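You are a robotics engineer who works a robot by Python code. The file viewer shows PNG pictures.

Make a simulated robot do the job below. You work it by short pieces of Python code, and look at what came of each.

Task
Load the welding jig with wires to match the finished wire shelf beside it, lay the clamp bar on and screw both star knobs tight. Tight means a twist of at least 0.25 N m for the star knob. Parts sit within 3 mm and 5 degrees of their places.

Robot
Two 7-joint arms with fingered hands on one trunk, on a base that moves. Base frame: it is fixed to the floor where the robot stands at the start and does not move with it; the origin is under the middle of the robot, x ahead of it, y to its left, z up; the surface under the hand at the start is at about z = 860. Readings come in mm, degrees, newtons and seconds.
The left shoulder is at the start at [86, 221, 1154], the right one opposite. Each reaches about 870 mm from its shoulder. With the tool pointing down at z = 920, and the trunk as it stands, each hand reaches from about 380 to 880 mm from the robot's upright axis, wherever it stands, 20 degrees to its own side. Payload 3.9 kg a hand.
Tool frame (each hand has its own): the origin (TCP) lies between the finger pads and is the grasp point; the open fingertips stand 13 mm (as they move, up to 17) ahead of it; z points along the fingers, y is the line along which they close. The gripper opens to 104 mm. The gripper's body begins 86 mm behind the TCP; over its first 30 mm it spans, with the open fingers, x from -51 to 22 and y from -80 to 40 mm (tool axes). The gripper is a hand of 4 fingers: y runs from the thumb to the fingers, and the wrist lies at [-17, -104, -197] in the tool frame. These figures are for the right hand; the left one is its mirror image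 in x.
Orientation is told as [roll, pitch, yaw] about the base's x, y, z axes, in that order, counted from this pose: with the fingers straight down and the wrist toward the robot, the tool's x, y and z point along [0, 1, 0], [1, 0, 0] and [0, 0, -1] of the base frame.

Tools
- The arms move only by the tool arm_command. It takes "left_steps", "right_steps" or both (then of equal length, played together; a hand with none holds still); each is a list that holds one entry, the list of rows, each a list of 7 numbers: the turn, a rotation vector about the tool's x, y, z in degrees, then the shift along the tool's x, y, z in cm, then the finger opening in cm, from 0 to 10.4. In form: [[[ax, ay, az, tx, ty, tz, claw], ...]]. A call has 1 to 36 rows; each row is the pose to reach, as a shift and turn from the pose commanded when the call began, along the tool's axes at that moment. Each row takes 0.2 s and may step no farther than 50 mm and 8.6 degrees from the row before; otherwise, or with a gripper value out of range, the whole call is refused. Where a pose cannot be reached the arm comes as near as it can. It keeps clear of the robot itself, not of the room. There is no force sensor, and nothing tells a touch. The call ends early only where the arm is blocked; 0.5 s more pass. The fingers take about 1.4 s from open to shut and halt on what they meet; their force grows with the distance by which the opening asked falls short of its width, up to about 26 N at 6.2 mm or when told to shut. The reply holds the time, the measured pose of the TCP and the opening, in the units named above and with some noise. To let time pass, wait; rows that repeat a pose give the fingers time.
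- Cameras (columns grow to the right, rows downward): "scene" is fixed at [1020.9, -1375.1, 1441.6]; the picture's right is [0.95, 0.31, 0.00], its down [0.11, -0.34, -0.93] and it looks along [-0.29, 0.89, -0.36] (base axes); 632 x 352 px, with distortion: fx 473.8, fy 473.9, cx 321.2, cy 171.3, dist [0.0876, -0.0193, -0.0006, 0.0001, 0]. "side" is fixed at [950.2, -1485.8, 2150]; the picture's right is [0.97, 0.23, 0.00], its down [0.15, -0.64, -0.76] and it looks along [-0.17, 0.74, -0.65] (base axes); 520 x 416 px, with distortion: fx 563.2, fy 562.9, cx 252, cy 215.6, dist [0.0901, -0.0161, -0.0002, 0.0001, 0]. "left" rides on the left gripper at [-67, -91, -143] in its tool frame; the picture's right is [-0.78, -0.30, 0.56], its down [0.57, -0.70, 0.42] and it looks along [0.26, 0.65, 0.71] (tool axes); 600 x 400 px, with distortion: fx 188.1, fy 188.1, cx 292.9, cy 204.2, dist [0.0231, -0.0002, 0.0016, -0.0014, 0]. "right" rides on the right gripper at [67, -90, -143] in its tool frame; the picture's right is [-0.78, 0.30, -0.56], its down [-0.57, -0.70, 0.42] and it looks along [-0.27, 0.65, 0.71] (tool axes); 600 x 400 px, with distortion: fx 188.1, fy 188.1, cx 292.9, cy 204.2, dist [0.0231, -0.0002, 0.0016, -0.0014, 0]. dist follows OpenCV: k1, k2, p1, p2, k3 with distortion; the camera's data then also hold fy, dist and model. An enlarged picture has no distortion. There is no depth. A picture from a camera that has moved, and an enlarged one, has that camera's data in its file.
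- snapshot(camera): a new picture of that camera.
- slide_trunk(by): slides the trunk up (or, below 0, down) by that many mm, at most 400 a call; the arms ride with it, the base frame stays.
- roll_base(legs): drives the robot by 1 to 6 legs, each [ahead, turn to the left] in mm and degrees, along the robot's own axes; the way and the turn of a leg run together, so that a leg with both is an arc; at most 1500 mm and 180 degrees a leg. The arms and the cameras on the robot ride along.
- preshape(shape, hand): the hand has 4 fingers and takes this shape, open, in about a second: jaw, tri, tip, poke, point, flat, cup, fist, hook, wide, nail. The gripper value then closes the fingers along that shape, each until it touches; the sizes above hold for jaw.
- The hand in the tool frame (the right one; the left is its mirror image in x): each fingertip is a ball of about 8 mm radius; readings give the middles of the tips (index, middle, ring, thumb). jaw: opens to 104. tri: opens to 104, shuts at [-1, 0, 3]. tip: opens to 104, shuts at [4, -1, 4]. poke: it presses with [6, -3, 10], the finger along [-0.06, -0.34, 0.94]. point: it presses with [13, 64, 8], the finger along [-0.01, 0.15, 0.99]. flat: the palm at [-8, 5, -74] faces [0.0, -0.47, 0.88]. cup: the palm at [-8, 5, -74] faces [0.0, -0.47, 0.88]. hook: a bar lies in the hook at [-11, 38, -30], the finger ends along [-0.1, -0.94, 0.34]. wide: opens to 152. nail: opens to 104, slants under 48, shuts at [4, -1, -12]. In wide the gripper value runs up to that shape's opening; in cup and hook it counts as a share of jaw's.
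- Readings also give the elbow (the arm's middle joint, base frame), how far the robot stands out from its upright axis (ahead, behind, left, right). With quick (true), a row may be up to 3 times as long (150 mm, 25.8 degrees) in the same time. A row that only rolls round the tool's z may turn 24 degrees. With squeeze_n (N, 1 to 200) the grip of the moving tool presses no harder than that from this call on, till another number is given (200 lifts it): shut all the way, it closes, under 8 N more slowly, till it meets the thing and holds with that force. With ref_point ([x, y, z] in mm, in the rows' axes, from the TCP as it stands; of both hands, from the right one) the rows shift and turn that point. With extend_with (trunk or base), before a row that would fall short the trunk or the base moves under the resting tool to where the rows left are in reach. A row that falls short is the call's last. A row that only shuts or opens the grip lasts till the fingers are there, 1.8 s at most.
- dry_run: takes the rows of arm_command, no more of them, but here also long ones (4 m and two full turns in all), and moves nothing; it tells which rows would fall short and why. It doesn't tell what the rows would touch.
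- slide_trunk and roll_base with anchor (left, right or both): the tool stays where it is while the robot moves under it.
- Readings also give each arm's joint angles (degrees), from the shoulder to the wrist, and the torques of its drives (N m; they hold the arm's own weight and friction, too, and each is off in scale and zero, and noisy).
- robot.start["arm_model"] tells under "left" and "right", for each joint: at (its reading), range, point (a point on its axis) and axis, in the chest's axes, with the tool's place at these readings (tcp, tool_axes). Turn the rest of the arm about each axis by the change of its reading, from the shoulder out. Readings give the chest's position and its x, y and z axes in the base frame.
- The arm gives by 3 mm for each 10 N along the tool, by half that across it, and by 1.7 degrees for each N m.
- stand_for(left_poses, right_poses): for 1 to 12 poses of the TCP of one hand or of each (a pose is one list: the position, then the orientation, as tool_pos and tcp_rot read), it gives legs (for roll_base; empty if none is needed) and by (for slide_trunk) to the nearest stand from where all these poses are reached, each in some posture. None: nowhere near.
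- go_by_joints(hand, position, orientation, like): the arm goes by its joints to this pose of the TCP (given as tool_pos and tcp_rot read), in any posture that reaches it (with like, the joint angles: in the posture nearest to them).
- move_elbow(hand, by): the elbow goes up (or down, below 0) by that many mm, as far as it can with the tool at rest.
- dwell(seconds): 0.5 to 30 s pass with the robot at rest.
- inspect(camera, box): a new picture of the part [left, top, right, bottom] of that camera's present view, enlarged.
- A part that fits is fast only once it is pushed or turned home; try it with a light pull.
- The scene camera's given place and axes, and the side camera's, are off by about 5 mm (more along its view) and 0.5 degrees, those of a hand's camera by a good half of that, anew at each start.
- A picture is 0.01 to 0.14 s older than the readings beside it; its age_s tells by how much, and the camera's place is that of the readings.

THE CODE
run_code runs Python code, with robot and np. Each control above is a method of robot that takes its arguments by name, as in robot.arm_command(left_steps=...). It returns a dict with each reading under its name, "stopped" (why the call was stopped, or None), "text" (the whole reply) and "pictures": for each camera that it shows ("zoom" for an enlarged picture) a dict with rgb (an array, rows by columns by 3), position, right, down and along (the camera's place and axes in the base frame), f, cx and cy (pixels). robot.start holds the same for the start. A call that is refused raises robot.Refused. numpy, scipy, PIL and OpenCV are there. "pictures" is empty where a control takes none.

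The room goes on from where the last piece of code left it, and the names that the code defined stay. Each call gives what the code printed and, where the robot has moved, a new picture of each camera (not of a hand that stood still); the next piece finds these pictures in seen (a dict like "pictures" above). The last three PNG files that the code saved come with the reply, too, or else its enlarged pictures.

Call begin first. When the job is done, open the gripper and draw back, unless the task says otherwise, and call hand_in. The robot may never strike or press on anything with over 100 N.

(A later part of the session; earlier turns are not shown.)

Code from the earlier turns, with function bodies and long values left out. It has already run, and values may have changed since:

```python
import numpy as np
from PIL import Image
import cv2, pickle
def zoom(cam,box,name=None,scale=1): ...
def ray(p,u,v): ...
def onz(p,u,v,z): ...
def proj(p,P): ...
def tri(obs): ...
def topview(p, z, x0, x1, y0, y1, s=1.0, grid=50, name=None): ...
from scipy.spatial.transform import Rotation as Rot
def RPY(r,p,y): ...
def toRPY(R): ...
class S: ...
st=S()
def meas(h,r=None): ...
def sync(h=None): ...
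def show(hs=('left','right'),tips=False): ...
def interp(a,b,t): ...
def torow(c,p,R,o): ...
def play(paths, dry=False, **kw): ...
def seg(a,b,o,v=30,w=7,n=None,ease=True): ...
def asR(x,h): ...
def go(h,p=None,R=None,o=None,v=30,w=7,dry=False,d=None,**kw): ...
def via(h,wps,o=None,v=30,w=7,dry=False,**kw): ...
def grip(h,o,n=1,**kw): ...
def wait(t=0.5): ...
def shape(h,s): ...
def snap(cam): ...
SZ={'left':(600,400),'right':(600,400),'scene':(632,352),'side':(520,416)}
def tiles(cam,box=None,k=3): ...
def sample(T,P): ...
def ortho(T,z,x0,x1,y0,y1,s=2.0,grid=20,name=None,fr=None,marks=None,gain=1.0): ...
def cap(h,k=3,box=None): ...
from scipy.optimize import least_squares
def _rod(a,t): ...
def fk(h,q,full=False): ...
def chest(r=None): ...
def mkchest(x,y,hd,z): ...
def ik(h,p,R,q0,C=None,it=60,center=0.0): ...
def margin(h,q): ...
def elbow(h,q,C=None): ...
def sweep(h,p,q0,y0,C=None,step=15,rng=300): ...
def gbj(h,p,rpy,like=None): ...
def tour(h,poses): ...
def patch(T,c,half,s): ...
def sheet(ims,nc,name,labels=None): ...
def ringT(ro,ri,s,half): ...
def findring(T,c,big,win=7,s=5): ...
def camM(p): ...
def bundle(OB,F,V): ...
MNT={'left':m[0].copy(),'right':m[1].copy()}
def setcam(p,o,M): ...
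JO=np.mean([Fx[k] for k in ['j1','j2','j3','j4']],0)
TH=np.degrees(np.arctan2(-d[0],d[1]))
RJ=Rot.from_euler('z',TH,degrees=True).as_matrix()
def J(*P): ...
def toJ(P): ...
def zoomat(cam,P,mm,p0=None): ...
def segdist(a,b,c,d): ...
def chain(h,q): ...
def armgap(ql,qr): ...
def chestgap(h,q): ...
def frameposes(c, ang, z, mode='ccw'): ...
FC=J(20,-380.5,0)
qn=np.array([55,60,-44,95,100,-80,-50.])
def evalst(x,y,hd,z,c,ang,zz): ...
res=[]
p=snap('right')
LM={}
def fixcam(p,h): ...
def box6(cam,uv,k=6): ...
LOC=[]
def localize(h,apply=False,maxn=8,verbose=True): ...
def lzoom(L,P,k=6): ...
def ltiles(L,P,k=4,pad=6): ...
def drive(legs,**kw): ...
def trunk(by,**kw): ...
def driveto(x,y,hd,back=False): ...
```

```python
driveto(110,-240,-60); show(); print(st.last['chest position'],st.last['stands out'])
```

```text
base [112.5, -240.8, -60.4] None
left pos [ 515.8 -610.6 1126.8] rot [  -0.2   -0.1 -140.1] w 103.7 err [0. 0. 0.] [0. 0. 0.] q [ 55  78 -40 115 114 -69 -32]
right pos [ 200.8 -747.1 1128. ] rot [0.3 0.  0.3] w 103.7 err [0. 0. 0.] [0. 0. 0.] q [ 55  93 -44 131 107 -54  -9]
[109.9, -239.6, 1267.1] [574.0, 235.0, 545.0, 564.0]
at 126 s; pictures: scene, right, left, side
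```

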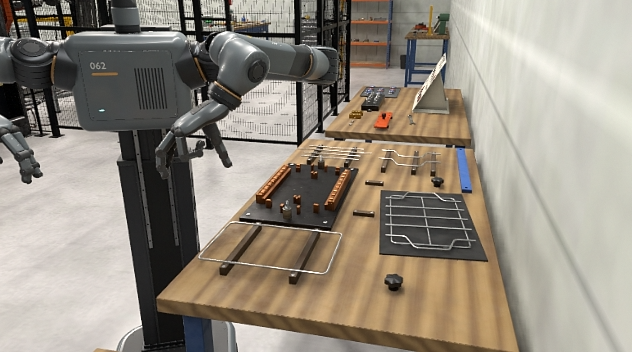

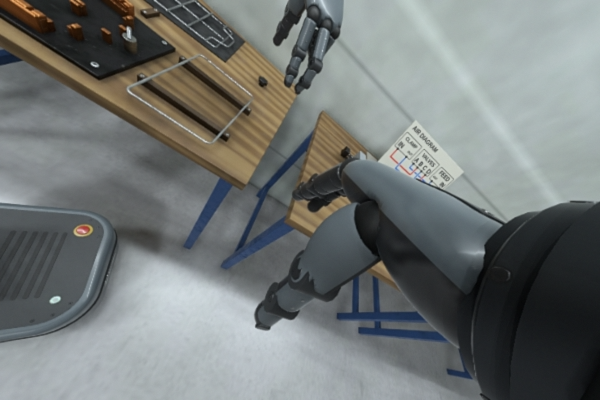

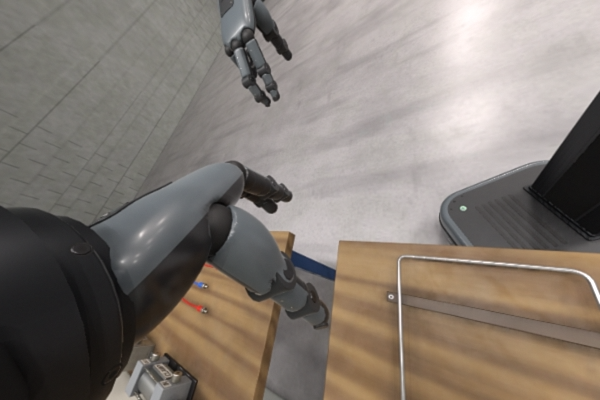

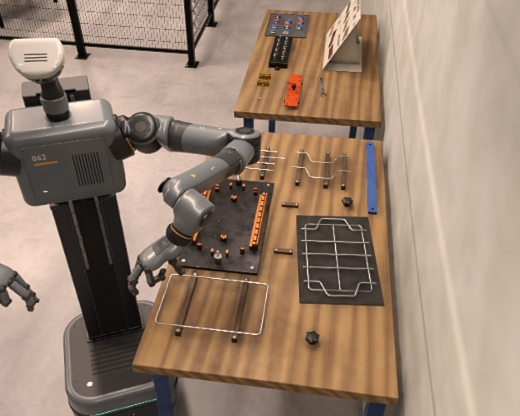

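```python
_play=play
def play(paths,dry=False,**kw):
    r=_play(paths,dry,**kw)
    if not dry and not r['text'].startswith('clock'): print('NOTE:',r['text'].split('clock:')[0][:400])
    return r
def both(L,R,ol=None,or_=None,v=30,w=7,dry=False,n=None,**kw):
    cl,cr=st.cmd['left'],st.cmd['right']; L=L or cl; R=R or cr
    if n is None: n=max(len(seg(cl,L,0,v,w,ease=False)),len(seg(cr,R,0,v,w,ease=False)))
    return play({'left':seg(cl,L,st.op['left'] if ol is None else ol,n=n),'right':seg(cr,R,st.op['right'] if or_ is None else or_,n=n)},dry=dry,**kw)
Lp,Rp=frameposes(FC,TH,1020)
print(both(Lp,Rp,30,30,dry=True)['text'])
both(Lp,Rp,30,30); show()
Lp,Rp=frameposes(FC,TH,935)
print(both(*frameposes(FC,TH,885),dry=True)['text'])
both(Lp,Rp,v=20); show(tips=True)
LL=localize('left');LR=localize('right')
```

```text
every row is in reach
left fingertips at the last pose, as now bent (base frame): [[687.0, -430.0, 1017.0], [688.0, -453.0, 1016.0], [756.0, -466.0, 1074.0], [806.0, -432.0, 1019.0]]
right fingertips at the last pose, as now bent (base frame): [[507.0, -446.0, 1018.0], [510.0, -469.0, 1017.0], [444.0, -494.0, 1074.0], [389.0, -469.0, 1020.0]]
left pos [ 745.9 -438.8 1020.8] rot [   0.4   -0.1 -175. ] w 29.2 err [-2.64 -1.21  0.8 ] [-0.41  0.06 -0.05] q [  39   79  -35   76  120 -103 -106]
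right pos [ 449.6 -463.4 1019.1] rot [-0.3 -0.4  4.8] w 30.2 err [-0.1   0.62 -0.9 ] [-0.26 -0.42 -0.26] q [ 66  26 -77 123  42 -67  47]
every row is in reach
left fingertips at the last pose, as now bent (base frame): [[723.0, -431.0, 881.0], [725.0, -450.0, 881.0], [756.0, -467.0, 938.0], [771.0, -435.0, 882.0]]
right fingertips at the last pose, as now bent (base frame): [[470.0, -453.0, 882.0], [472.0, -473.0, 882.0], [445.0, -494.0, 940.0], [426.0, -466.0, 884.0]]
left pos [ 746.3 -436.8  936.4] rot [   0.3   -0.1 -174.9] w 29.2 err [-2.24  0.79  1.4 ] [-0.31  0.07  0.05] q [  36   72  -38   71  114  -98 -112]
   tips [[-8.6, 22.8, 4.6], [10.0, 22.8, 3.3], [30.2, -7.6, -53.0], [0.2, -24.4, 3.2]] tq [12.76, 7.94, 8.08, 0.78, -0.18, -0.33, 0.05]
right pos [ 449.  -464.5  936. ] rot [-0.3 -0.4  4.8] w 30.2 err [-0.7  -0.48  1.  ] [-0.26 -0.42 -0.26] q [ 58  24 -85 116  31 -59  46]
   tips [[9.3, 22.1, 4.6], [-11.2, 21.5, 3.9], [-29.7, -7.2, -53.6], [-0.1, -22.8, 1.8]] tq [12.65, -1.05, 9.03, 4.32, -1.05, 0.54, 0.03]
left loc ['f1', 'j2', 'f3', 'j3'] res 0.5 true-meas [ 0.61 -0.43 -0.21 -0.04 -0.08  0.01] true-cmd [-1.73  0.16  1.19] [-0.35 -0.01  0.05]
right loc ['j3', 'f3', 'f1', 'j2'] res 0.5 true-meas [0.7  0.69 0.06 0.05 0.01 0.01] true-cmd [0.5  0.41 1.26] [-0.22 -0.41 -0.24]
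at 132 s; pictures: scene, right, left, side, 542_zoom.png, 543_zoom.png, 544_zoom.png
```

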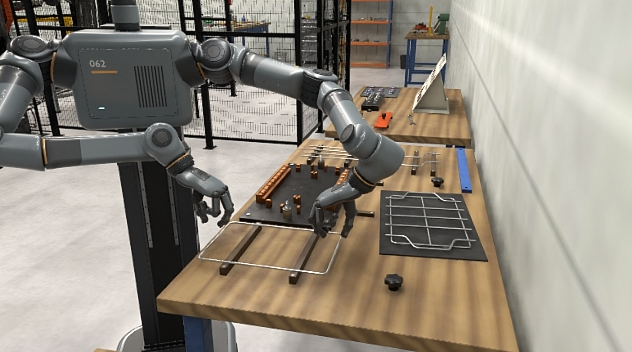

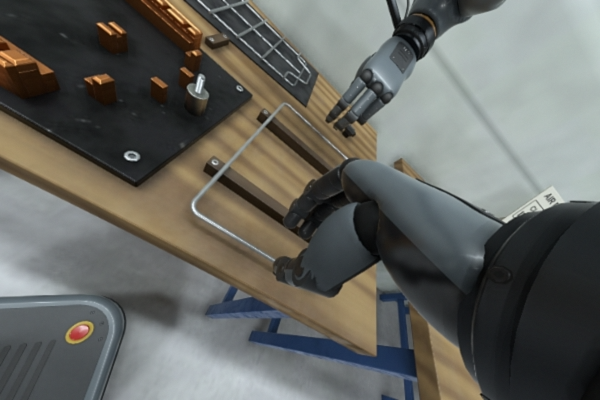

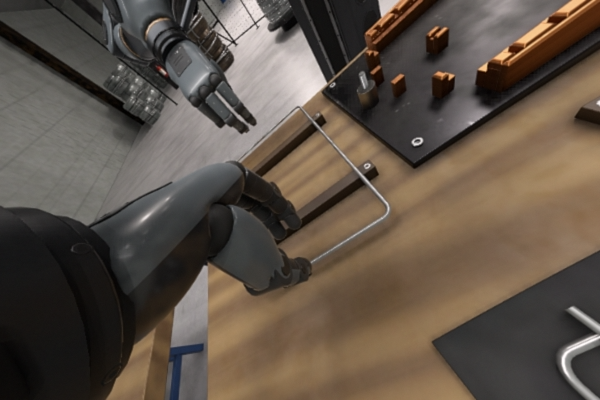

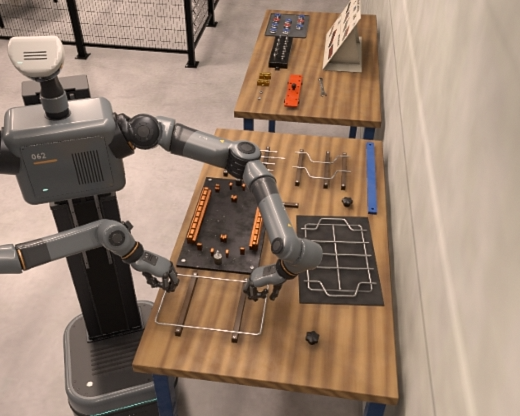

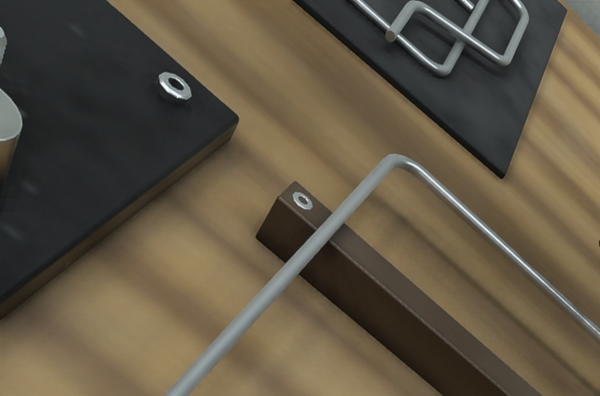

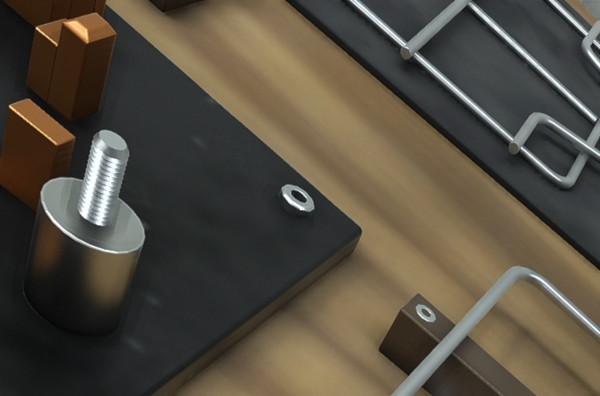

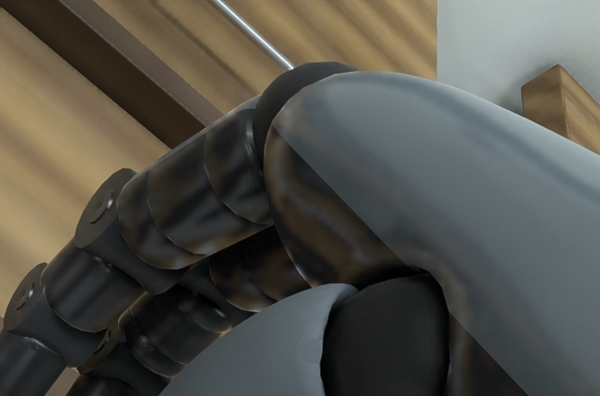

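```python
from scipy.ndimage import gaussian_filter1d
def poly(pts,step=6,trim=0):
    P=[];T=[]
    for a,b in pts:
        a=np.array(a,float);b=np.array(b,float);L=np.linalg.norm(b-a);t=(b-a)/L
        for s in np.linspace(trim,L-trim,max(2,int((L-2*trim)/step)+1)): P.append(a+t*s);T.append(t)
    return np.array(P),np.array(T)
MFRAME=poly([((95,-138,0),(95,138,0)),((-95,-138,0),(-95,138,0)),((-83,150,0),(83,150,0)),((-83,-150,0),(83,-150,0))])
def wireobs(T,P,Tn,win=3.0,r=2.5):
    o=T[0]['position']; s=np.arange(-win-r-1,win+r+1.001,0.1); d=P-o; n=np.cross(Tn,d); n/=np.linalg.norm(n,axis=1)[:,None]
    tt=np.linspace(-2,2,5)
    Q=P[:,None,None]+s[None,:,None,None]*n[:,None,None]+tt[None,None,:,None]*Tn[:,None,None]
    c=sample(T,Q.reshape(-1,3)).reshape(len(P),len(s),5,3); ok=(c.sum(3)>0).all((1,2)); c=c.mean(2)
    g=np.linalg.norm(gaussian_filter1d(np.log(c+25),2.0,axis=1,order=1),axis=2)*10
    k=int(round(r/0.1)); out=[]
    for i in range(len(P)):
        if not ok[i]: continue
        sc=np.sqrt(g[i,:-2*k]*g[i,2*k:])[10:-10]; j=np.argmax(sc)
        if sc[j]>0.12 and 0<j<len(sc)-1: out.append((i,P[i]+n[i]*s[j+10+k],n[i],sc[j]))
    return out
def fitwire(views,model,pose,sig=(3,3,3,2,2,2),wins=(3.5,1.5),verbose=True,r=2.5):
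    Pm,Tm=model; c0,R0_=pose; x=np.zeros(6)
    def ps(x): return c0+x[:3],Rot.from_rotvec(np.radians(x[3:])).as_matrix()@R0_
    for win in wins:
        c,R=ps(x); O=[]; cnt=[]
        for T in views:
            o=wireobs(T,Pm@R.T+c,Tm@R.T,win,r); O+=o; cnt.append(len(o))
        I=np.array([o[0] for o in O]);Q=np.array([o[1] for o in O]);N=np.array([o[2] for o in O])
        def res(x):
            c,R=ps(x); return np.concatenate([np.sum((Pm[I]@R.T+c-Q)*N,1)/0.25,x/np.array(sig)])
        for fs in (3,1): x=least_squares(res,x,loss='cauchy',f_scale=fs).x
    rr=np.abs(res(x)[:-6])*0.25
    if verbose: print('fit n',cnt,'inl',int((rr<0.4).sum()),'med',round(float(np.median(rr)),2),'dx',x)
    return ps(x)
def inJ(pose): return toJ(pose[0]),Rot.from_matrix(RJ.T@pose[1]).as_euler('xyz',degrees=True)
def Rz(a): return Rot.from_euler('z',a,degrees=True).as_matrix()
st.cmd['left']=LL['tool'];st.cmd['right']=LR['tool']
pose=(J(20,-380.5,882.5),Rz(TH-90)); Pw=MFRAME[0]@pose[1].T+pose[0]
TL=ltiles(LL,Pw,4);TR=ltiles(LR,Pw,4)
fp=fitwire([TL,TR],MFRAME,pose); print(inJ(fp))
print(inJ(fitwire([TL],MFRAME,pose,sig=(3,3,.01,.01,.01,2))),inJ(fitwire([TR],MFRAME,pose,sig=(3,3,.01,.01,.01,2))))
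```

```text
fit n [100, 100] inl 178 med 0.02 dx [-0.3   0.07  0.66 -0.    0.05 -0.  ]
(array([  19.71, -380.4 ,  883.16]), array([ -0.05,   0.  , -90.  ]))
fit n [99] inl 84 med 0.02 dx [-0.76  0.1   0.   -0.    0.21 -0.  ]
fit n [97] inl 93 med 0.01 dx [ 0.21  0.21  0.    0.   -0.1   0.01]
(array([  19.25, -380.33,  882.5 ]), array([ -0.21,   0.02, -90.  ])) (array([  20.23, -380.31,  882.5 ]), array([  0.1 ,  -0.01, -89.99]))
at 132 s; pictures: 555_zoom.png, 556_zoom.png, 557_zoom.png
```

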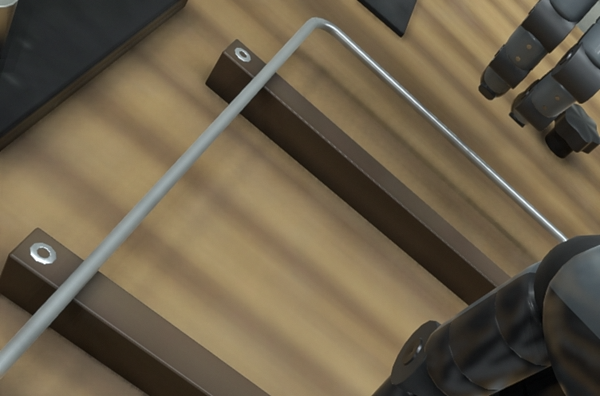

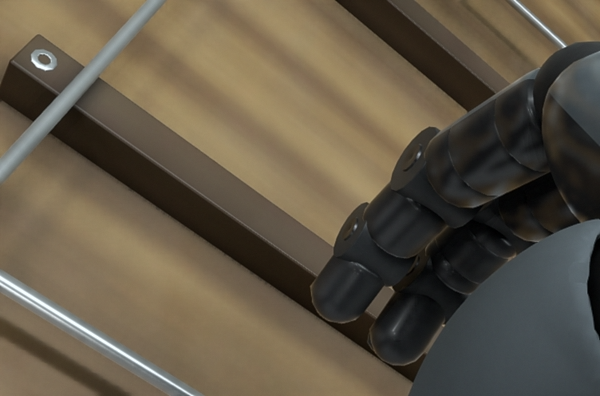

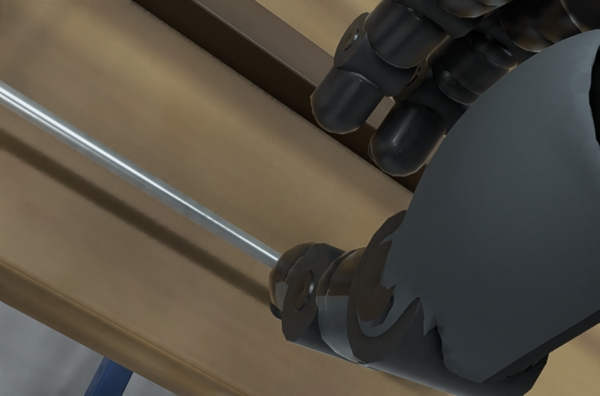

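```python
FC=J(19.8,-380.4,0)
both(*frameposes(FC,TH,885.3),v=12); show()
both(None,None,12,12,n=1)
both(None,None,0,0,n=1,squeeze_n=12); wait(0.5); show(tips=True)
ims=[]
for h in ('left','right'):
    ims.append(zoomat(h,meas(h)[0],60)['rgb'][:390]); ims.append(cv2.resize(zoomat('scene',meas(h)[0],80)['rgb'],(600,334)))
ims=[cv2.copyMakeBorder(a,0,390-a.shape[0],0,600-a.shape[1],0) for a in ims]
sheet(ims,2,'a.png')
```

```text
left pos [ 748.4 -437.3  884.5] rot [  -0.1    0.  -174.9] w 29.2 err [ 0.07  0.21 -0.8 ] [0.1  0.01 0.04] q [  36   65  -40   63  109  -96 -117]
right pos [ 447.4 -463.   884.6] rot [0.1 0.3 5.4] w 30.2 err [-2.09  0.94 -0.7 ] [0.07 0.31 0.34] q [ 55  22 -89 110  27 -54  46]
left pos [ 748.3 -437.5  884.4] rot [  -0.1    0.  -174.9] w 3.7 err [-0.03  0.01 -0.9 ] [0.1  0.01 0.04] q [  36   65  -40   63  109  -96 -117]
   tips [[-8.0, 9.6, 3.4], [11.4, 10.0, 3.4], [29.8, -6.0, -63.7], [0.0, -5.6, 1.5]] tq [13.8, 8.74, 7.7, 0.69, -0.39, -0.35, 0.01]
right pos [ 447.6 -463.   884.5] rot [0.1 0.3 5.4] w 2.5 err [-1.89  0.94 -0.8 ] [0.07 0.31 0.34] q [ 55  22 -89 110  27 -54  46]
   tips [[7.3, 8.7, 4.2], [-11.4, 8.1, 3.6], [-29.7, -5.4, -63.8], [-0.3, -8.2, 1.8]] tq [12.14, -0.61, 8.33, 5.34, -1.0, 0.38, 0.03]
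at 138 s; pictures: scene, right, left, side, a.png
```

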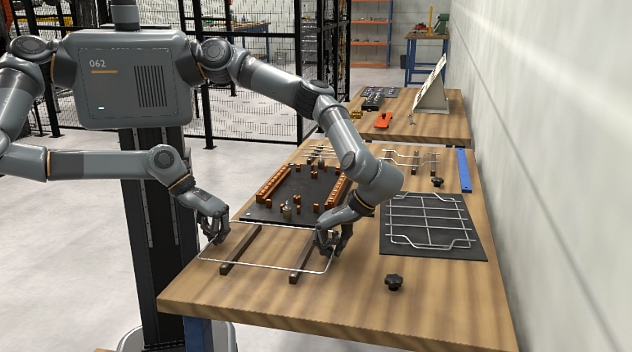

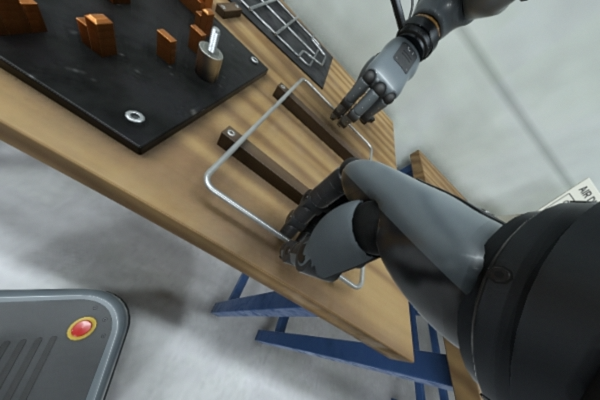

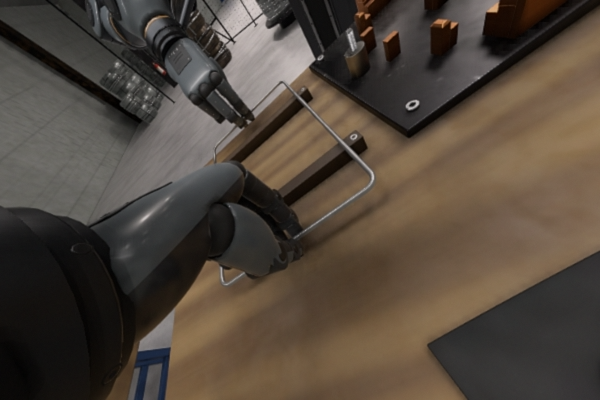

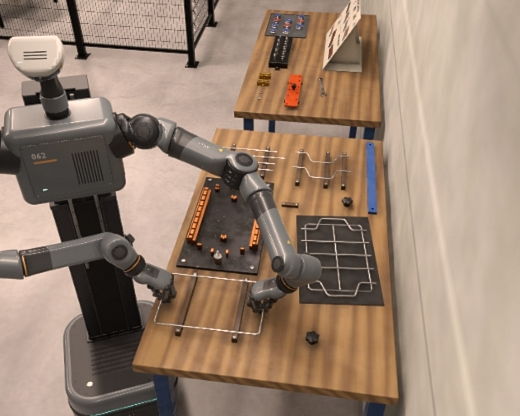

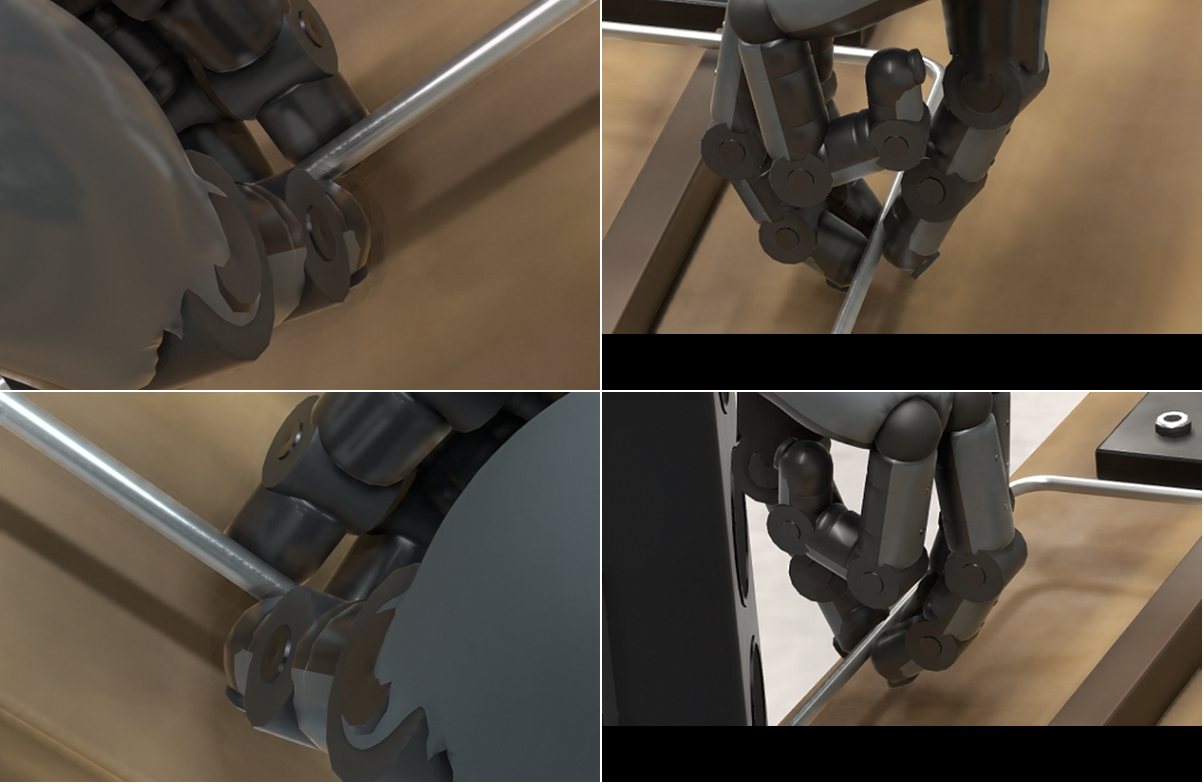

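```python
def rigid(dp,rv=(0,0,0),c=None,v=20,w=4,dry=False,hs=('left','right'),**kw):
    c=np.mean([st.cmd[h][0] for h in hs],0) if c is None else np.array(c,float)
    rv=np.radians(np.array(rv,float)); E=Rot.from_rotvec(rv).as_matrix()
    ref=seg((c,np.eye(3)),(c+np.array(dp,float),E),0,v,w)
    return play({h:[(p+R@(st.cmd[h][0]-c),R@st.cmd[h][1],st.op[h]) for p,R,_ in ref] for h in hs},dry=dry,**kw)
rigid([0,0,15],v=5); show(tips=True)
def framefit(pose,wins=(5,2.5,1.2)):
    LL=localize('left');LR=localize('right'); Pw=MFRAME[0]@pose[1].T+pose[0]
    TL=ltiles(LL,Pw,3);TR=ltiles(LR,Pw,3)
    fp=fitwire([TL,TR],MFRAME,pose,wins=wins); print('frame',inJ(fp)); return fp,LL,LR,TL,TR
fp,LL,LR,TL,TR=framefit((J(19.8,-380.4,897.8),Rz(TH-90)))
for L in (LL,LR):
    t=L['tool']; sg=1 if L['h']=='left' else -1
    print(L['h'],'wire in tool',t[1].T@(fp[0]+fp[1]@[0,150*sg,0]-t[0]))
Image.fromarray(zoom('scene',[185,190,365,300])['rgb']).save('a.png')
```

```text
left pos [ 749.4 -437.   898.6] rot [  -0.1    0.  -174.9] w 3.5 err [ 1.07  0.51 -1.7 ] [0.1  0.01 0.04] q [  36   67  -39   65  110  -96 -116]
   tips [[-8.0, 9.6, 3.4], [11.4, 10.0, 3.4], [30.1, -3.9, -64.8], [0.0, -5.6, 1.5]] tq [13.87, 8.43, 7.72, 0.59, -0.4, -0.38, 0.03]
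right pos [ 449.  -464.9  900.2] rot [0.1 0.3 5.4] w 2.5 err [-0.49 -0.96 -0.1 ] [0.07 0.31 0.34] q [ 56  23 -88 112  29 -55  45]
   tips [[7.3, 8.7, 4.2], [-11.4, 8.1, 3.6], [-29.7, -5.4, -63.8], [-0.3, -8.2, 1.8]] tq [12.53, -0.62, 8.54, 5.12, -0.93, 0.42, -0.02]
left loc ['f1', 'j2', 'f3'] res 0.5 true-meas [ 0.   -1.63 -0.06 -0.04 -0.01  0.05] true-cmd [ 1.17 -1.03 -1.86] [ 0.06 -0.    0.1 ]
right loc ['j3', 'f3', 'f1'] res 0.7 true-meas [-0.55  0.42 -0.58 -0.06  0.11 -0.  ] true-cmd [-0.75  0.76  0.62] [0.01 0.42 0.34]
fit n [105, 99] inl 180 med 0.1 dx [-1.88 -0.78  1.73  0.98  0.28  0.07]
frame (array([  17.86, -381.01,  899.53]), array([ -0.19,   1.  , -89.93]))
left wire in tool [-0.7   3.02 -0.59]
right wire in tool [-1.62 -1.27  0.89]
at 140 s; pictures: scene, right, left, side, a.png
```

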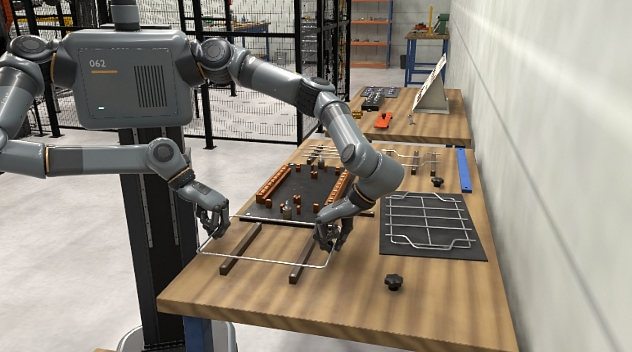

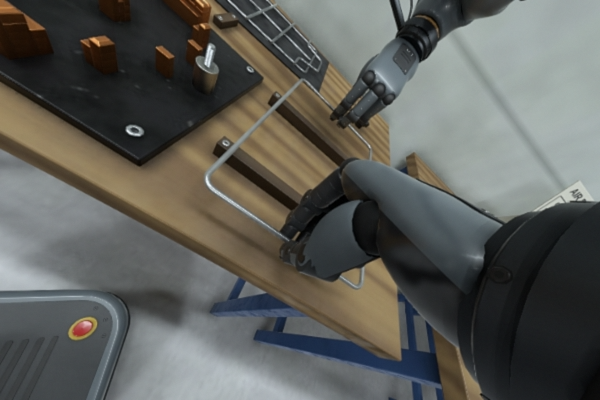

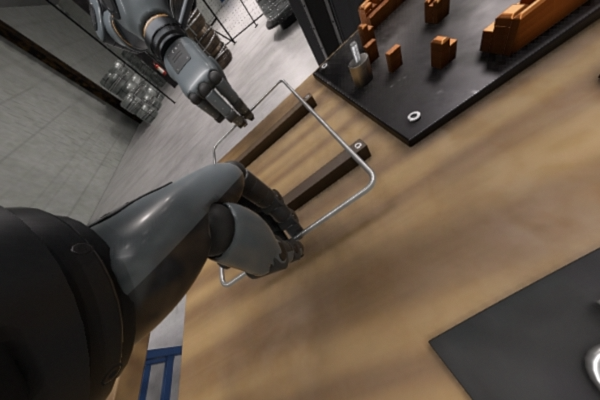

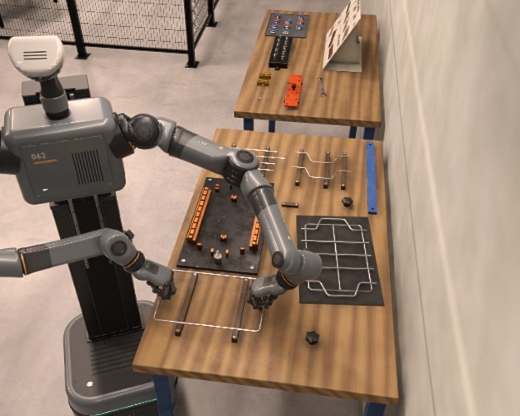

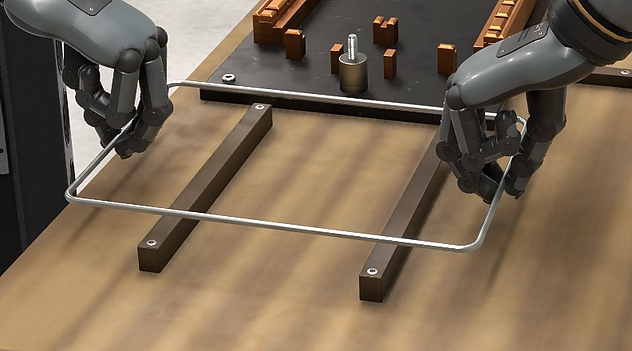

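```python
rigid([0,0,75],v=15); show()
def drive_keep(legs):
    # keep the hands' relative believed poses through a base move
    old={h:st.cmd[h] for h in st.cmd}; drive(legs)
    A=[];B=[]
    for h in old:
        for d in np.vstack([np.zeros(3),np.eye(3)*200]):
            A.append(old[h][0]+old[h][1]@d);B.append(st.cmd[h][0]+st.cmd[h][1]@d)
    A=np.array(A);B=np.array(B);a=A-A.mean(0);b=B-B.mean(0)
    t=np.degrees(np.arctan2((a[:,0]*b[:,1]-a[:,1]*b[:,0]).sum(),(a[:,0]*b[:,0]+a[:,1]*b[:,1]).sum())); E=Rz(t); d=B.mean(0)-E@A.mean(0); d[2]=0
    for h in old: st.cmd[h]=(E@old[h][0]+d,E@old[h][1])
drive_keep([[0,40]]); show(tips=True)
c=(st.cmd['left'][0]+st.cmd['right'][0])/2; print(c)
```

```text
left pos [ 748.7 -438.8  975.2] rot [  -0.1    0.  -174.9] w 1.3 err [ 0.37 -1.29 -0.1 ] [0.1  0.01 0.04] q [  38   75  -37   73  116 -100 -109]
right pos [ 448.5 -463.4  976.6] rot [0.2 0.3 5.3] w 2.2 err [-0.99  0.54  1.3 ] [0.17 0.32 0.24] q [ 62  25 -81 119  37 -63  46]
base [110.5, -238.4, -21.4] None
left pos [728.7  11.9 973.7] rot [  -0.2    0.1 -135.4] w 0.5 err [ 1.04 -0.38 -1.6 ] [0.21 0.07 0.17] q [  38   75  -37   73  116 -100 -110]
   tips [[-7.1, 6.6, 2.6], [10.7, 4.7, 2.3], [30.3, -4.5, -64.3], [0.4, -1.6, 1.0]] tq [13.42, 7.56, 8.33, 0.97, 0.41, -0.58, 0.07]
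right pos [ 513.  -197.6  974. ] rot [ 0.3  0.2 44.8] w 1.4 err [-0.43  0.13 -1.3 ] [0.07 0.35 0.37] q [ 62  25 -82 119  37 -63  46]
   tips [[6.7, 7.4, 4.5], [-10.7, 8.0, 3.8], [-29.7, -4.1, -64.2], [-0.3, -8.2, 1.8]] tq [13.51, -0.43, 10.02, 4.15, -1.47, 0.85, 0.07]
[620.54 -92.72 975.3 ]
at 144 s; pictures: scene, right, left, side
```

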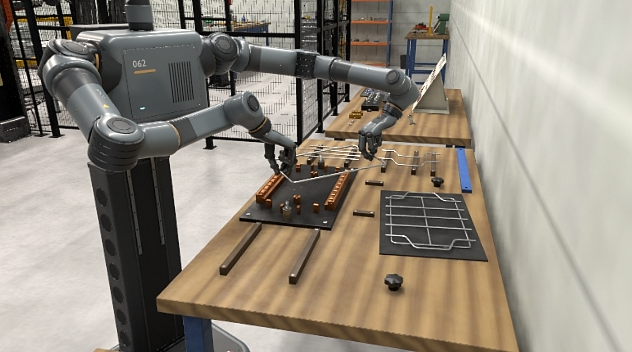

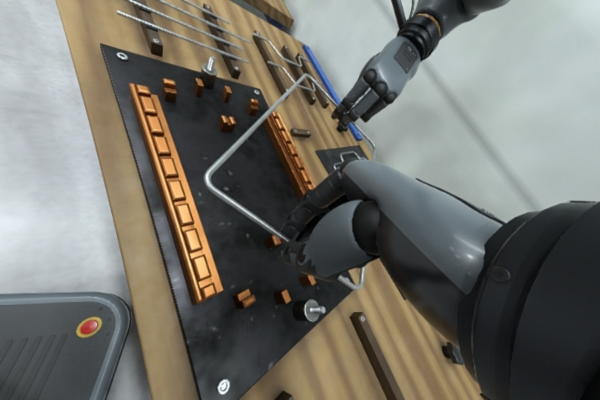

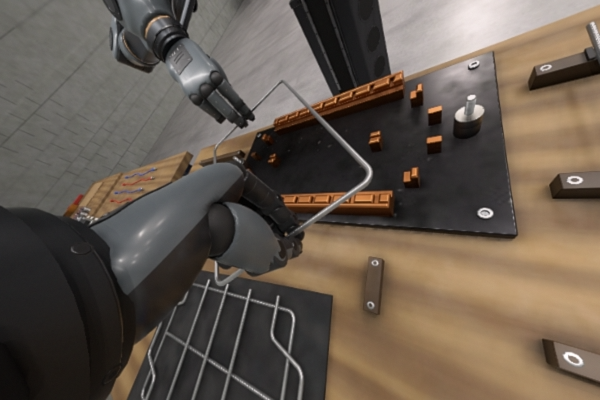

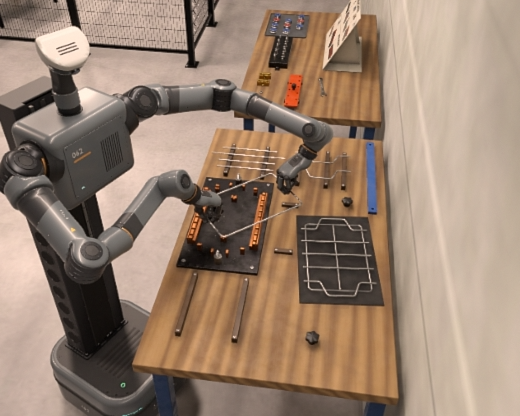

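```python
c=(st.cmd['left'][0]+st.cmd['right'][0])/2; d=st.cmd['left'][0]-st.cmd['right'][0]; ang=np.degrees(np.arctan2(d[1],d[0]))
fp,LL,LR,TL,TR=framefit((c+[0,0,2],Rz(ang-90)),wins=(8,4,1.5))
def relw():
  for L in (LL,LR):
    t=L['tool']; sg=1 if L['h']=='left' else -1
    print(L['h'],'wire in tool',t[1].T@(fp[0]+fp[1]@[0,150*sg,0]-t[0]))
relw()
def gripview(hs=('left','right'),name='a.png',mm=60):
    ims=[]
    for h in hs:
        ims.append(zoomat(h,meas(h)[0],mm)['rgb'][:390]); ims.append(cv2.resize(zoomat('scene',meas(h)[0],mm+20)['rgb'],(600,334)))
    ims=[cv2.copyMakeBorder(a,0,390-a.shape[0],0,600-a.shape[1],0) for a in ims]
    sheet(ims,2,name)
gripview()
```

```text
left loc ['b6', 's1', 's2', 'j1', 'w2', 'w4'] res 0.7 true-meas [ 0.81 -0.54  0.33  0.02 -0.04  0.02] true-cmd [ 1.85 -0.72 -1.37] [0.24 0.03 0.19]
right loc ['f1', 'j4', 'w4', 's2', 'j1', 's1', 'w2'] res 0.4 true-meas [ 0.33  0.81  0.25  0.05 -0.06  0.08] true-cmd [-0.1   1.34 -1.05] [0.12 0.3  0.45]
fit n [102, 100] inl 177 med 0.1 dx [-0.82 -1.5   1.19  2.02 -0.28 -0.12]
frame (array([ 71.94, -27.13, 978.49]), array([  1.61,   1.25, -50.72]))
left wire in tool [-0.99  2.49 -8.78]
right wire in tool [-1.16 -2.46 -0.03]
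at 145 s; pictures: scene, side, a.png
```

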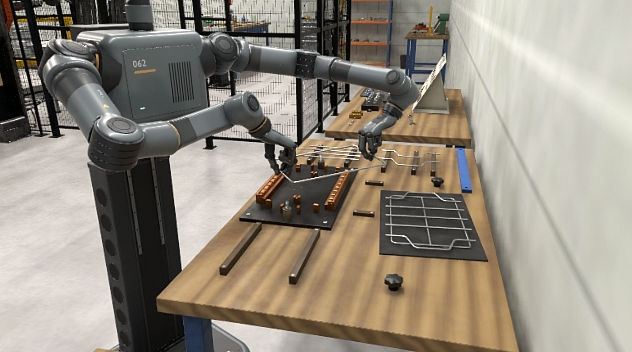

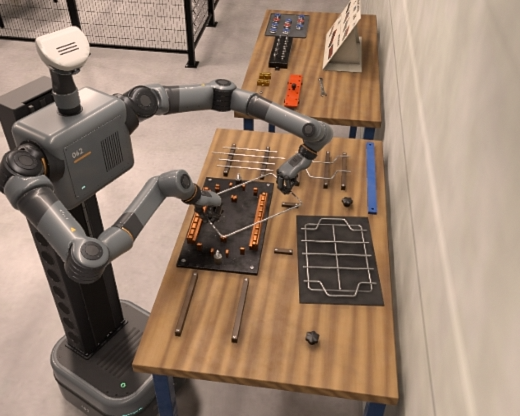

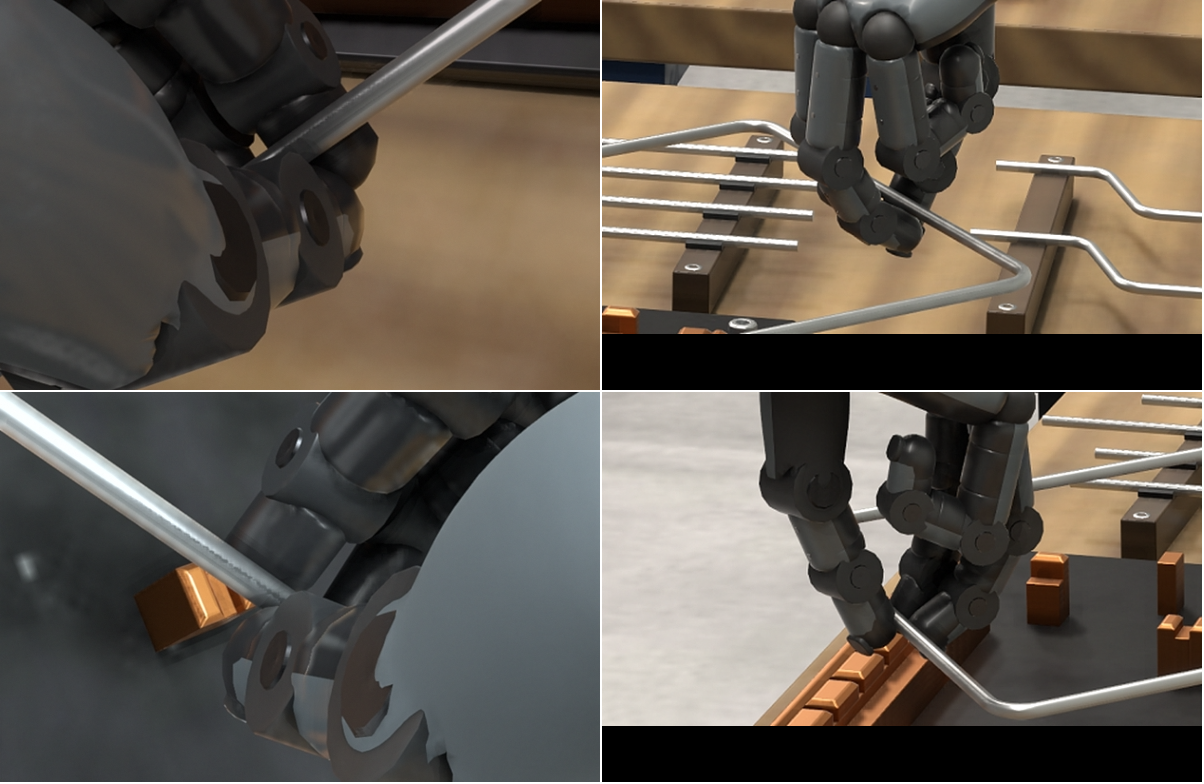

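```python
drive_keep([[0,32]])
c=(st.cmd['left'][0]+st.cmd['right'][0])/2; d=st.cmd['left'][0]-st.cmd['right'][0]; ang=np.degrees(np.arctan2(d[1],d[0])); print(c,ang)
dp=np.array([JO[0]-c[0],JO[1]-c[1],0])
print(rigid(dp,[0,0,TH+90-ang],v=18,w=3,dry=True)['text'])
print(rigid(dp+[0,0,-90],[0,0,TH+90-ang],v=18,w=3,dry=True)['text'])
```

```text
base [112.3, -240.1, 10.9] None
[464.95 156.26 975.3 ] 76.59148575617387
every row is in reach
left fingertips at the last pose, as now bent (base frame): [[527.0, 69.0, 972.0], [544.0, 72.0, 973.0], [563.0, 84.0, 1040.0], [533.0, 78.0, 974.0]]
right fingertips at the last pose, as now bent (base frame): [[551.0, -217.0, 972.0], [569.0, -215.0, 972.0], [590.0, -225.0, 1039.0], [560.0, -232.0, 974.0]]
every row is in reach
left fingertips at the last pose, as now bent (base frame): [[526.0, 69.0, 882.0], [544.0, 73.0, 883.0], [562.0, 84.0, 950.0], [532.0, 79.0, 884.0]]
right fingertips at the last pose, as now bent (base frame): [[551.0, -217.0, 882.0], [569.0, -216.0, 882.0], [589.0, -226.0, 949.0], [559.0, -232.0, 884.0]]
at 148 s; pictures: scene, right, left, side
```

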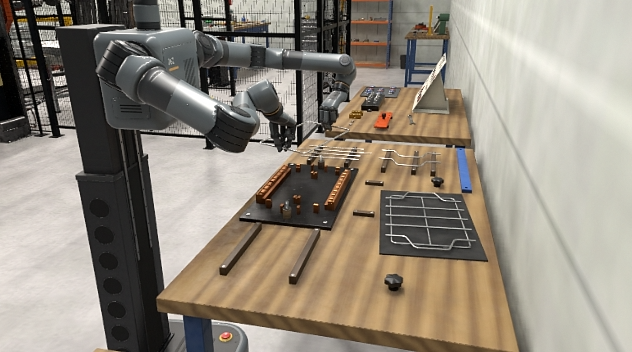

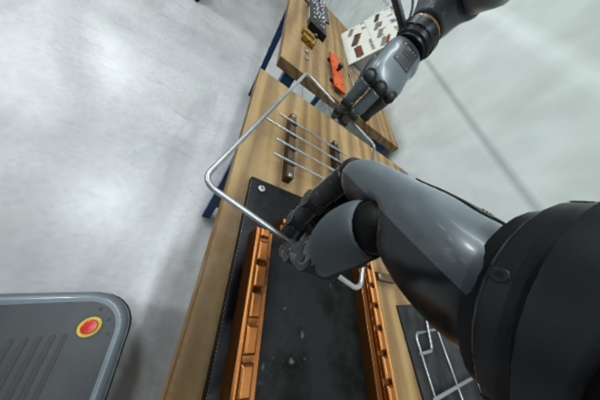

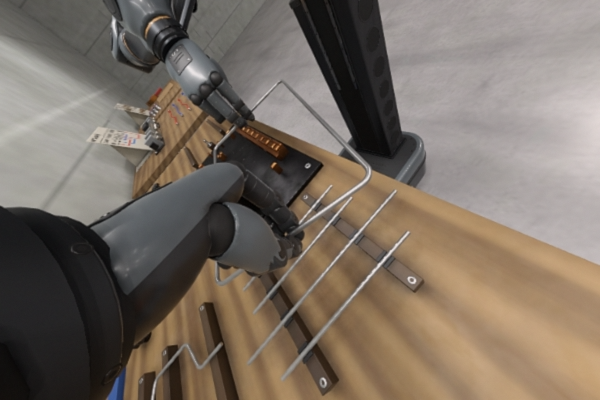

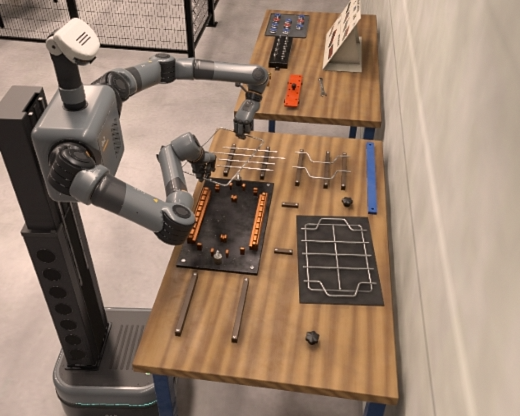

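```python
rigid(dp,[0,0,TH+90-ang],v=18,w=3); show()
rigid([0,0,-57],v=12); show(tips=True); print(st.last['right_elbow'])
c=(st.cmd['left'][0]+st.cmd['right'][0])/2
fp,LL,LR,TL,TR=framefit((c+[0,0,4],Rz(TH)),wins=(8,4,1.5)); relw()
gripview()
```

```text
left pos [532.7  77.4 974.8] rot [ -0.2   0.  -85.2] w 0.4 err [ 0.25  1.53 -0.5 ] [-0.02  0.2  -0.26] q [ 32  75 -37 112 110 -69 -63]
right pos [ 560.1 -225.   975.9] rot [ 0.2 -0.2 95. ] w 1.0 err [ 1.21 -2.04  0.6 ] [ 0.18  0.22 -0.05] q [ 60  72 -74 128  90 -42 -20]
left pos [532.9  75.8 916.8] rot [ -0.2  -0.1 -85.3] w 0.4 err [ 0.45 -0.07 -1.5 ] [-0.12  0.19 -0.36] q [ 31  71 -42 108 106 -66 -67]
   tips [[-7.1, 6.6, 2.6], [10.7, 4.7, 2.3], [30.3, -4.5, -64.3], [0.4, -1.6, 1.0]] tq [12.02, 4.42, 9.03, 2.32, 0.3, 0.64, 0.06]
right pos [ 559.  -223.5  918.8] rot [ 0.3 -0.1 94.9] w 0.8 err [ 0.11 -0.54  0.5 ] [ 0.07  0.31 -0.15] q [ 57  68 -79 124  84 -37 -21]
   tips [[7.5, 6.4, 3.8], [-10.7, 8.0, 3.8], [-29.7, -4.1, -64.2], [-0.3, -8.2, 1.8]] tq [13.62, 4.44, 9.54, 3.44, -0.6, 1.25, 0.12]
[453.2, -631.9, 1239.7]
left loc ['w4', 'j4', 'j1', 's2', 's1'] res 0.4 true-meas [ 0.53  0.26 -0.48 -0.01  0.04  0.04] true-cmd [ 0.98  0.09 -2.08] [-0.12  0.23 -0.31]
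right loc ['j3', 'j2', 's4', 's3'] res 0.4 true-meas [ 0.52 -0.22 -0.38  0.01  0.02  0.02] true-cmd [ 0.63 -0.85  0.02] [ 0.08  0.33 -0.14]
fit n [106, 98] inl 185 med 0.12 dx [ 0.97 -2.03  0.34  1.04  2.82 -0.13]
frame (array([  0.79,  -2.11, 922.64]), array([ 1.28,  2.72, -0.1 ]))
left wire in tool [ 0.21  2.17 -9.77]
right wire in tool [ 0.2  -1.16 -0.98]
at 154 s; pictures: scene, right, left, side, a.png
```

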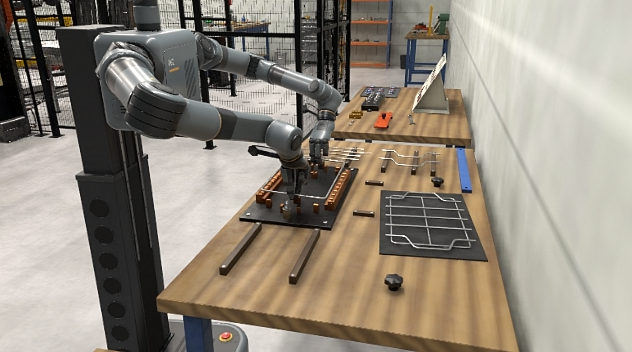

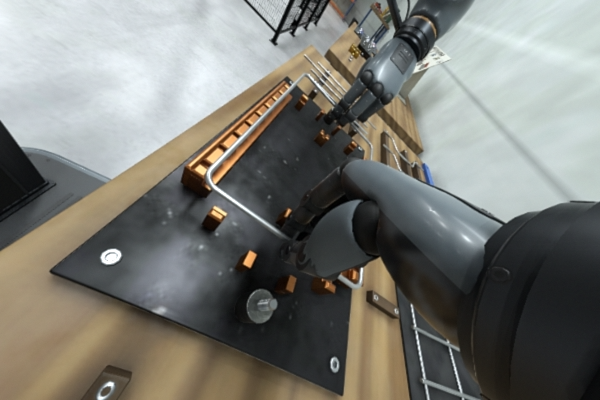

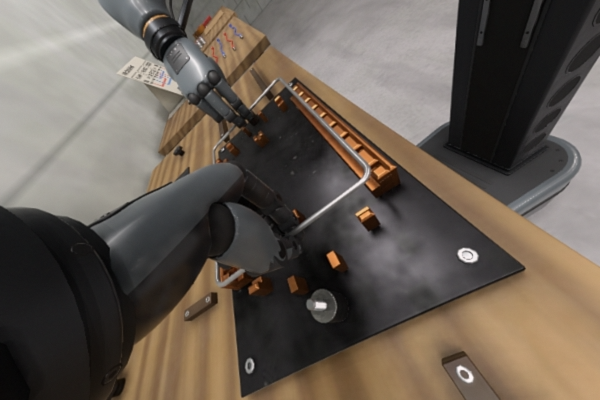

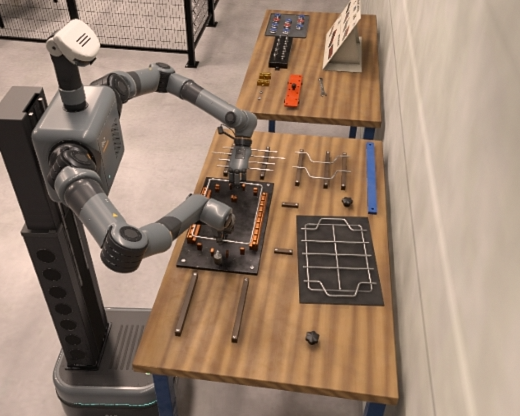

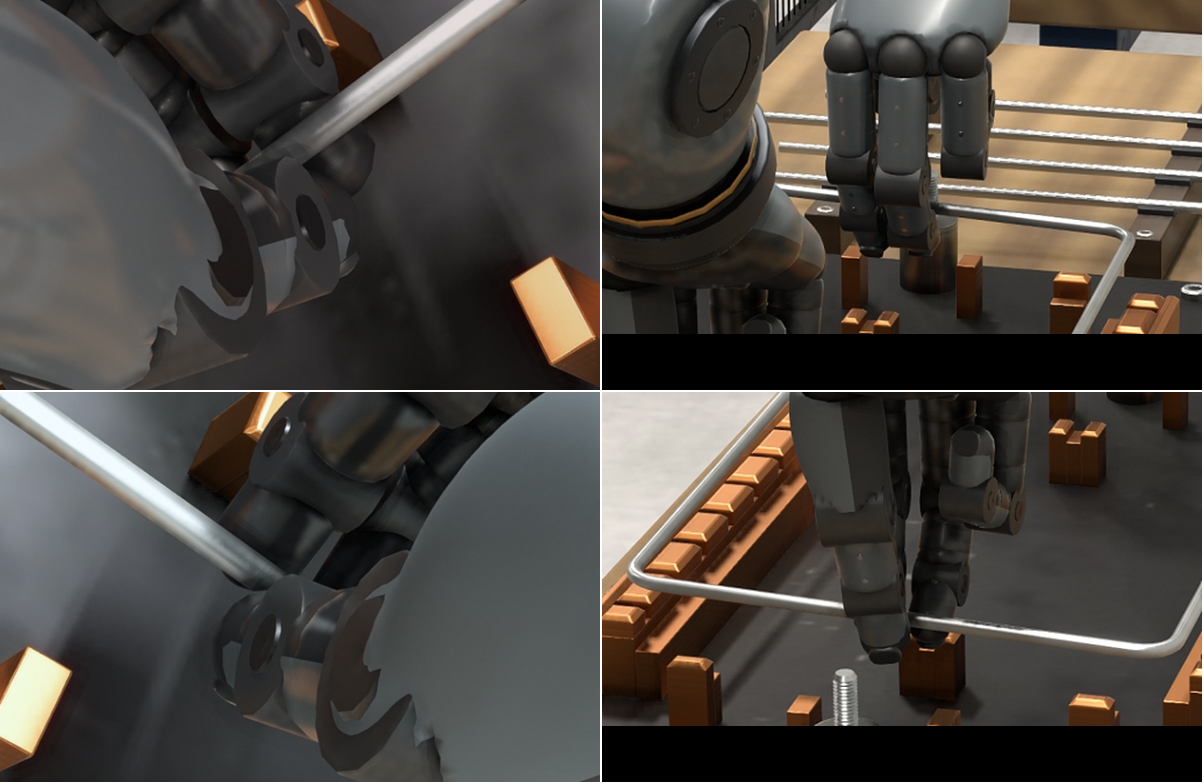

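```python
def correct(fp,target,hs=('left','right'),v=5,w=2):
    rigid(target[0]-fp[0],Rot.from_matrix(target[1]@fp[1].T).as_rotvec(degrees=True),c=fp[0],v=v,w=w,hs=hs)
tg=(J(0,0,908.5),Rz(TH)); correct(fp,tg)
fp,LL,LR,TL,TR=framefit(tg,wins=(4,1.5)); relw(); show()
Image.fromarray(zoom('side',[170,165,290,285])['rgb']).save('a.png')
```

```text
left loc ['w4', 'j4', 'j1', 's2', 's1'] res 0.6 true-meas [ 1.44 -0.71 -0.73 -0.05  0.   -0.06] true-cmd [ 2.01 -0.47 -2.14] [-0.09  0.32 -0.03]
right loc ['j3', 'j2', 's4', 's3'] res 0.3 true-meas [ 0.14 -0.34 -0.29 -0.02  0.05  0.  ] true-cmd [ 0.75 -2.49 -0.63] [-0.48  0.53  0.13]
fit n [104, 98] inl 185 med 0.11 dx [-0.14  0.35  0.38  0.27  0.61  0.23]
frame (array([ -0.11,   0.36, 908.88]), array([0.32, 0.59, 0.23]))
left wire in tool [ -1.34   1.23 -11.19]
right wire in tool [-0.32  0.82 -1.23]
left pos [532.   78.1 899.3] rot [  2.4  -1.3 -84.8] w 0.4 err [ 0.58  0.34 -1.42] [-0.04  0.32  0.03] q [ 28  71 -42 108 106 -62 -70]
right pos [ 559.  -223.1  907.1] rot [-2.2  1.7 95.3] w 0.7 err [ 0.61 -2.15 -0.34] [-0.46  0.48  0.13] q [ 56  67 -81 125  76 -37 -17]
at 156 s; pictures: scene, right, left, side, a.png
```

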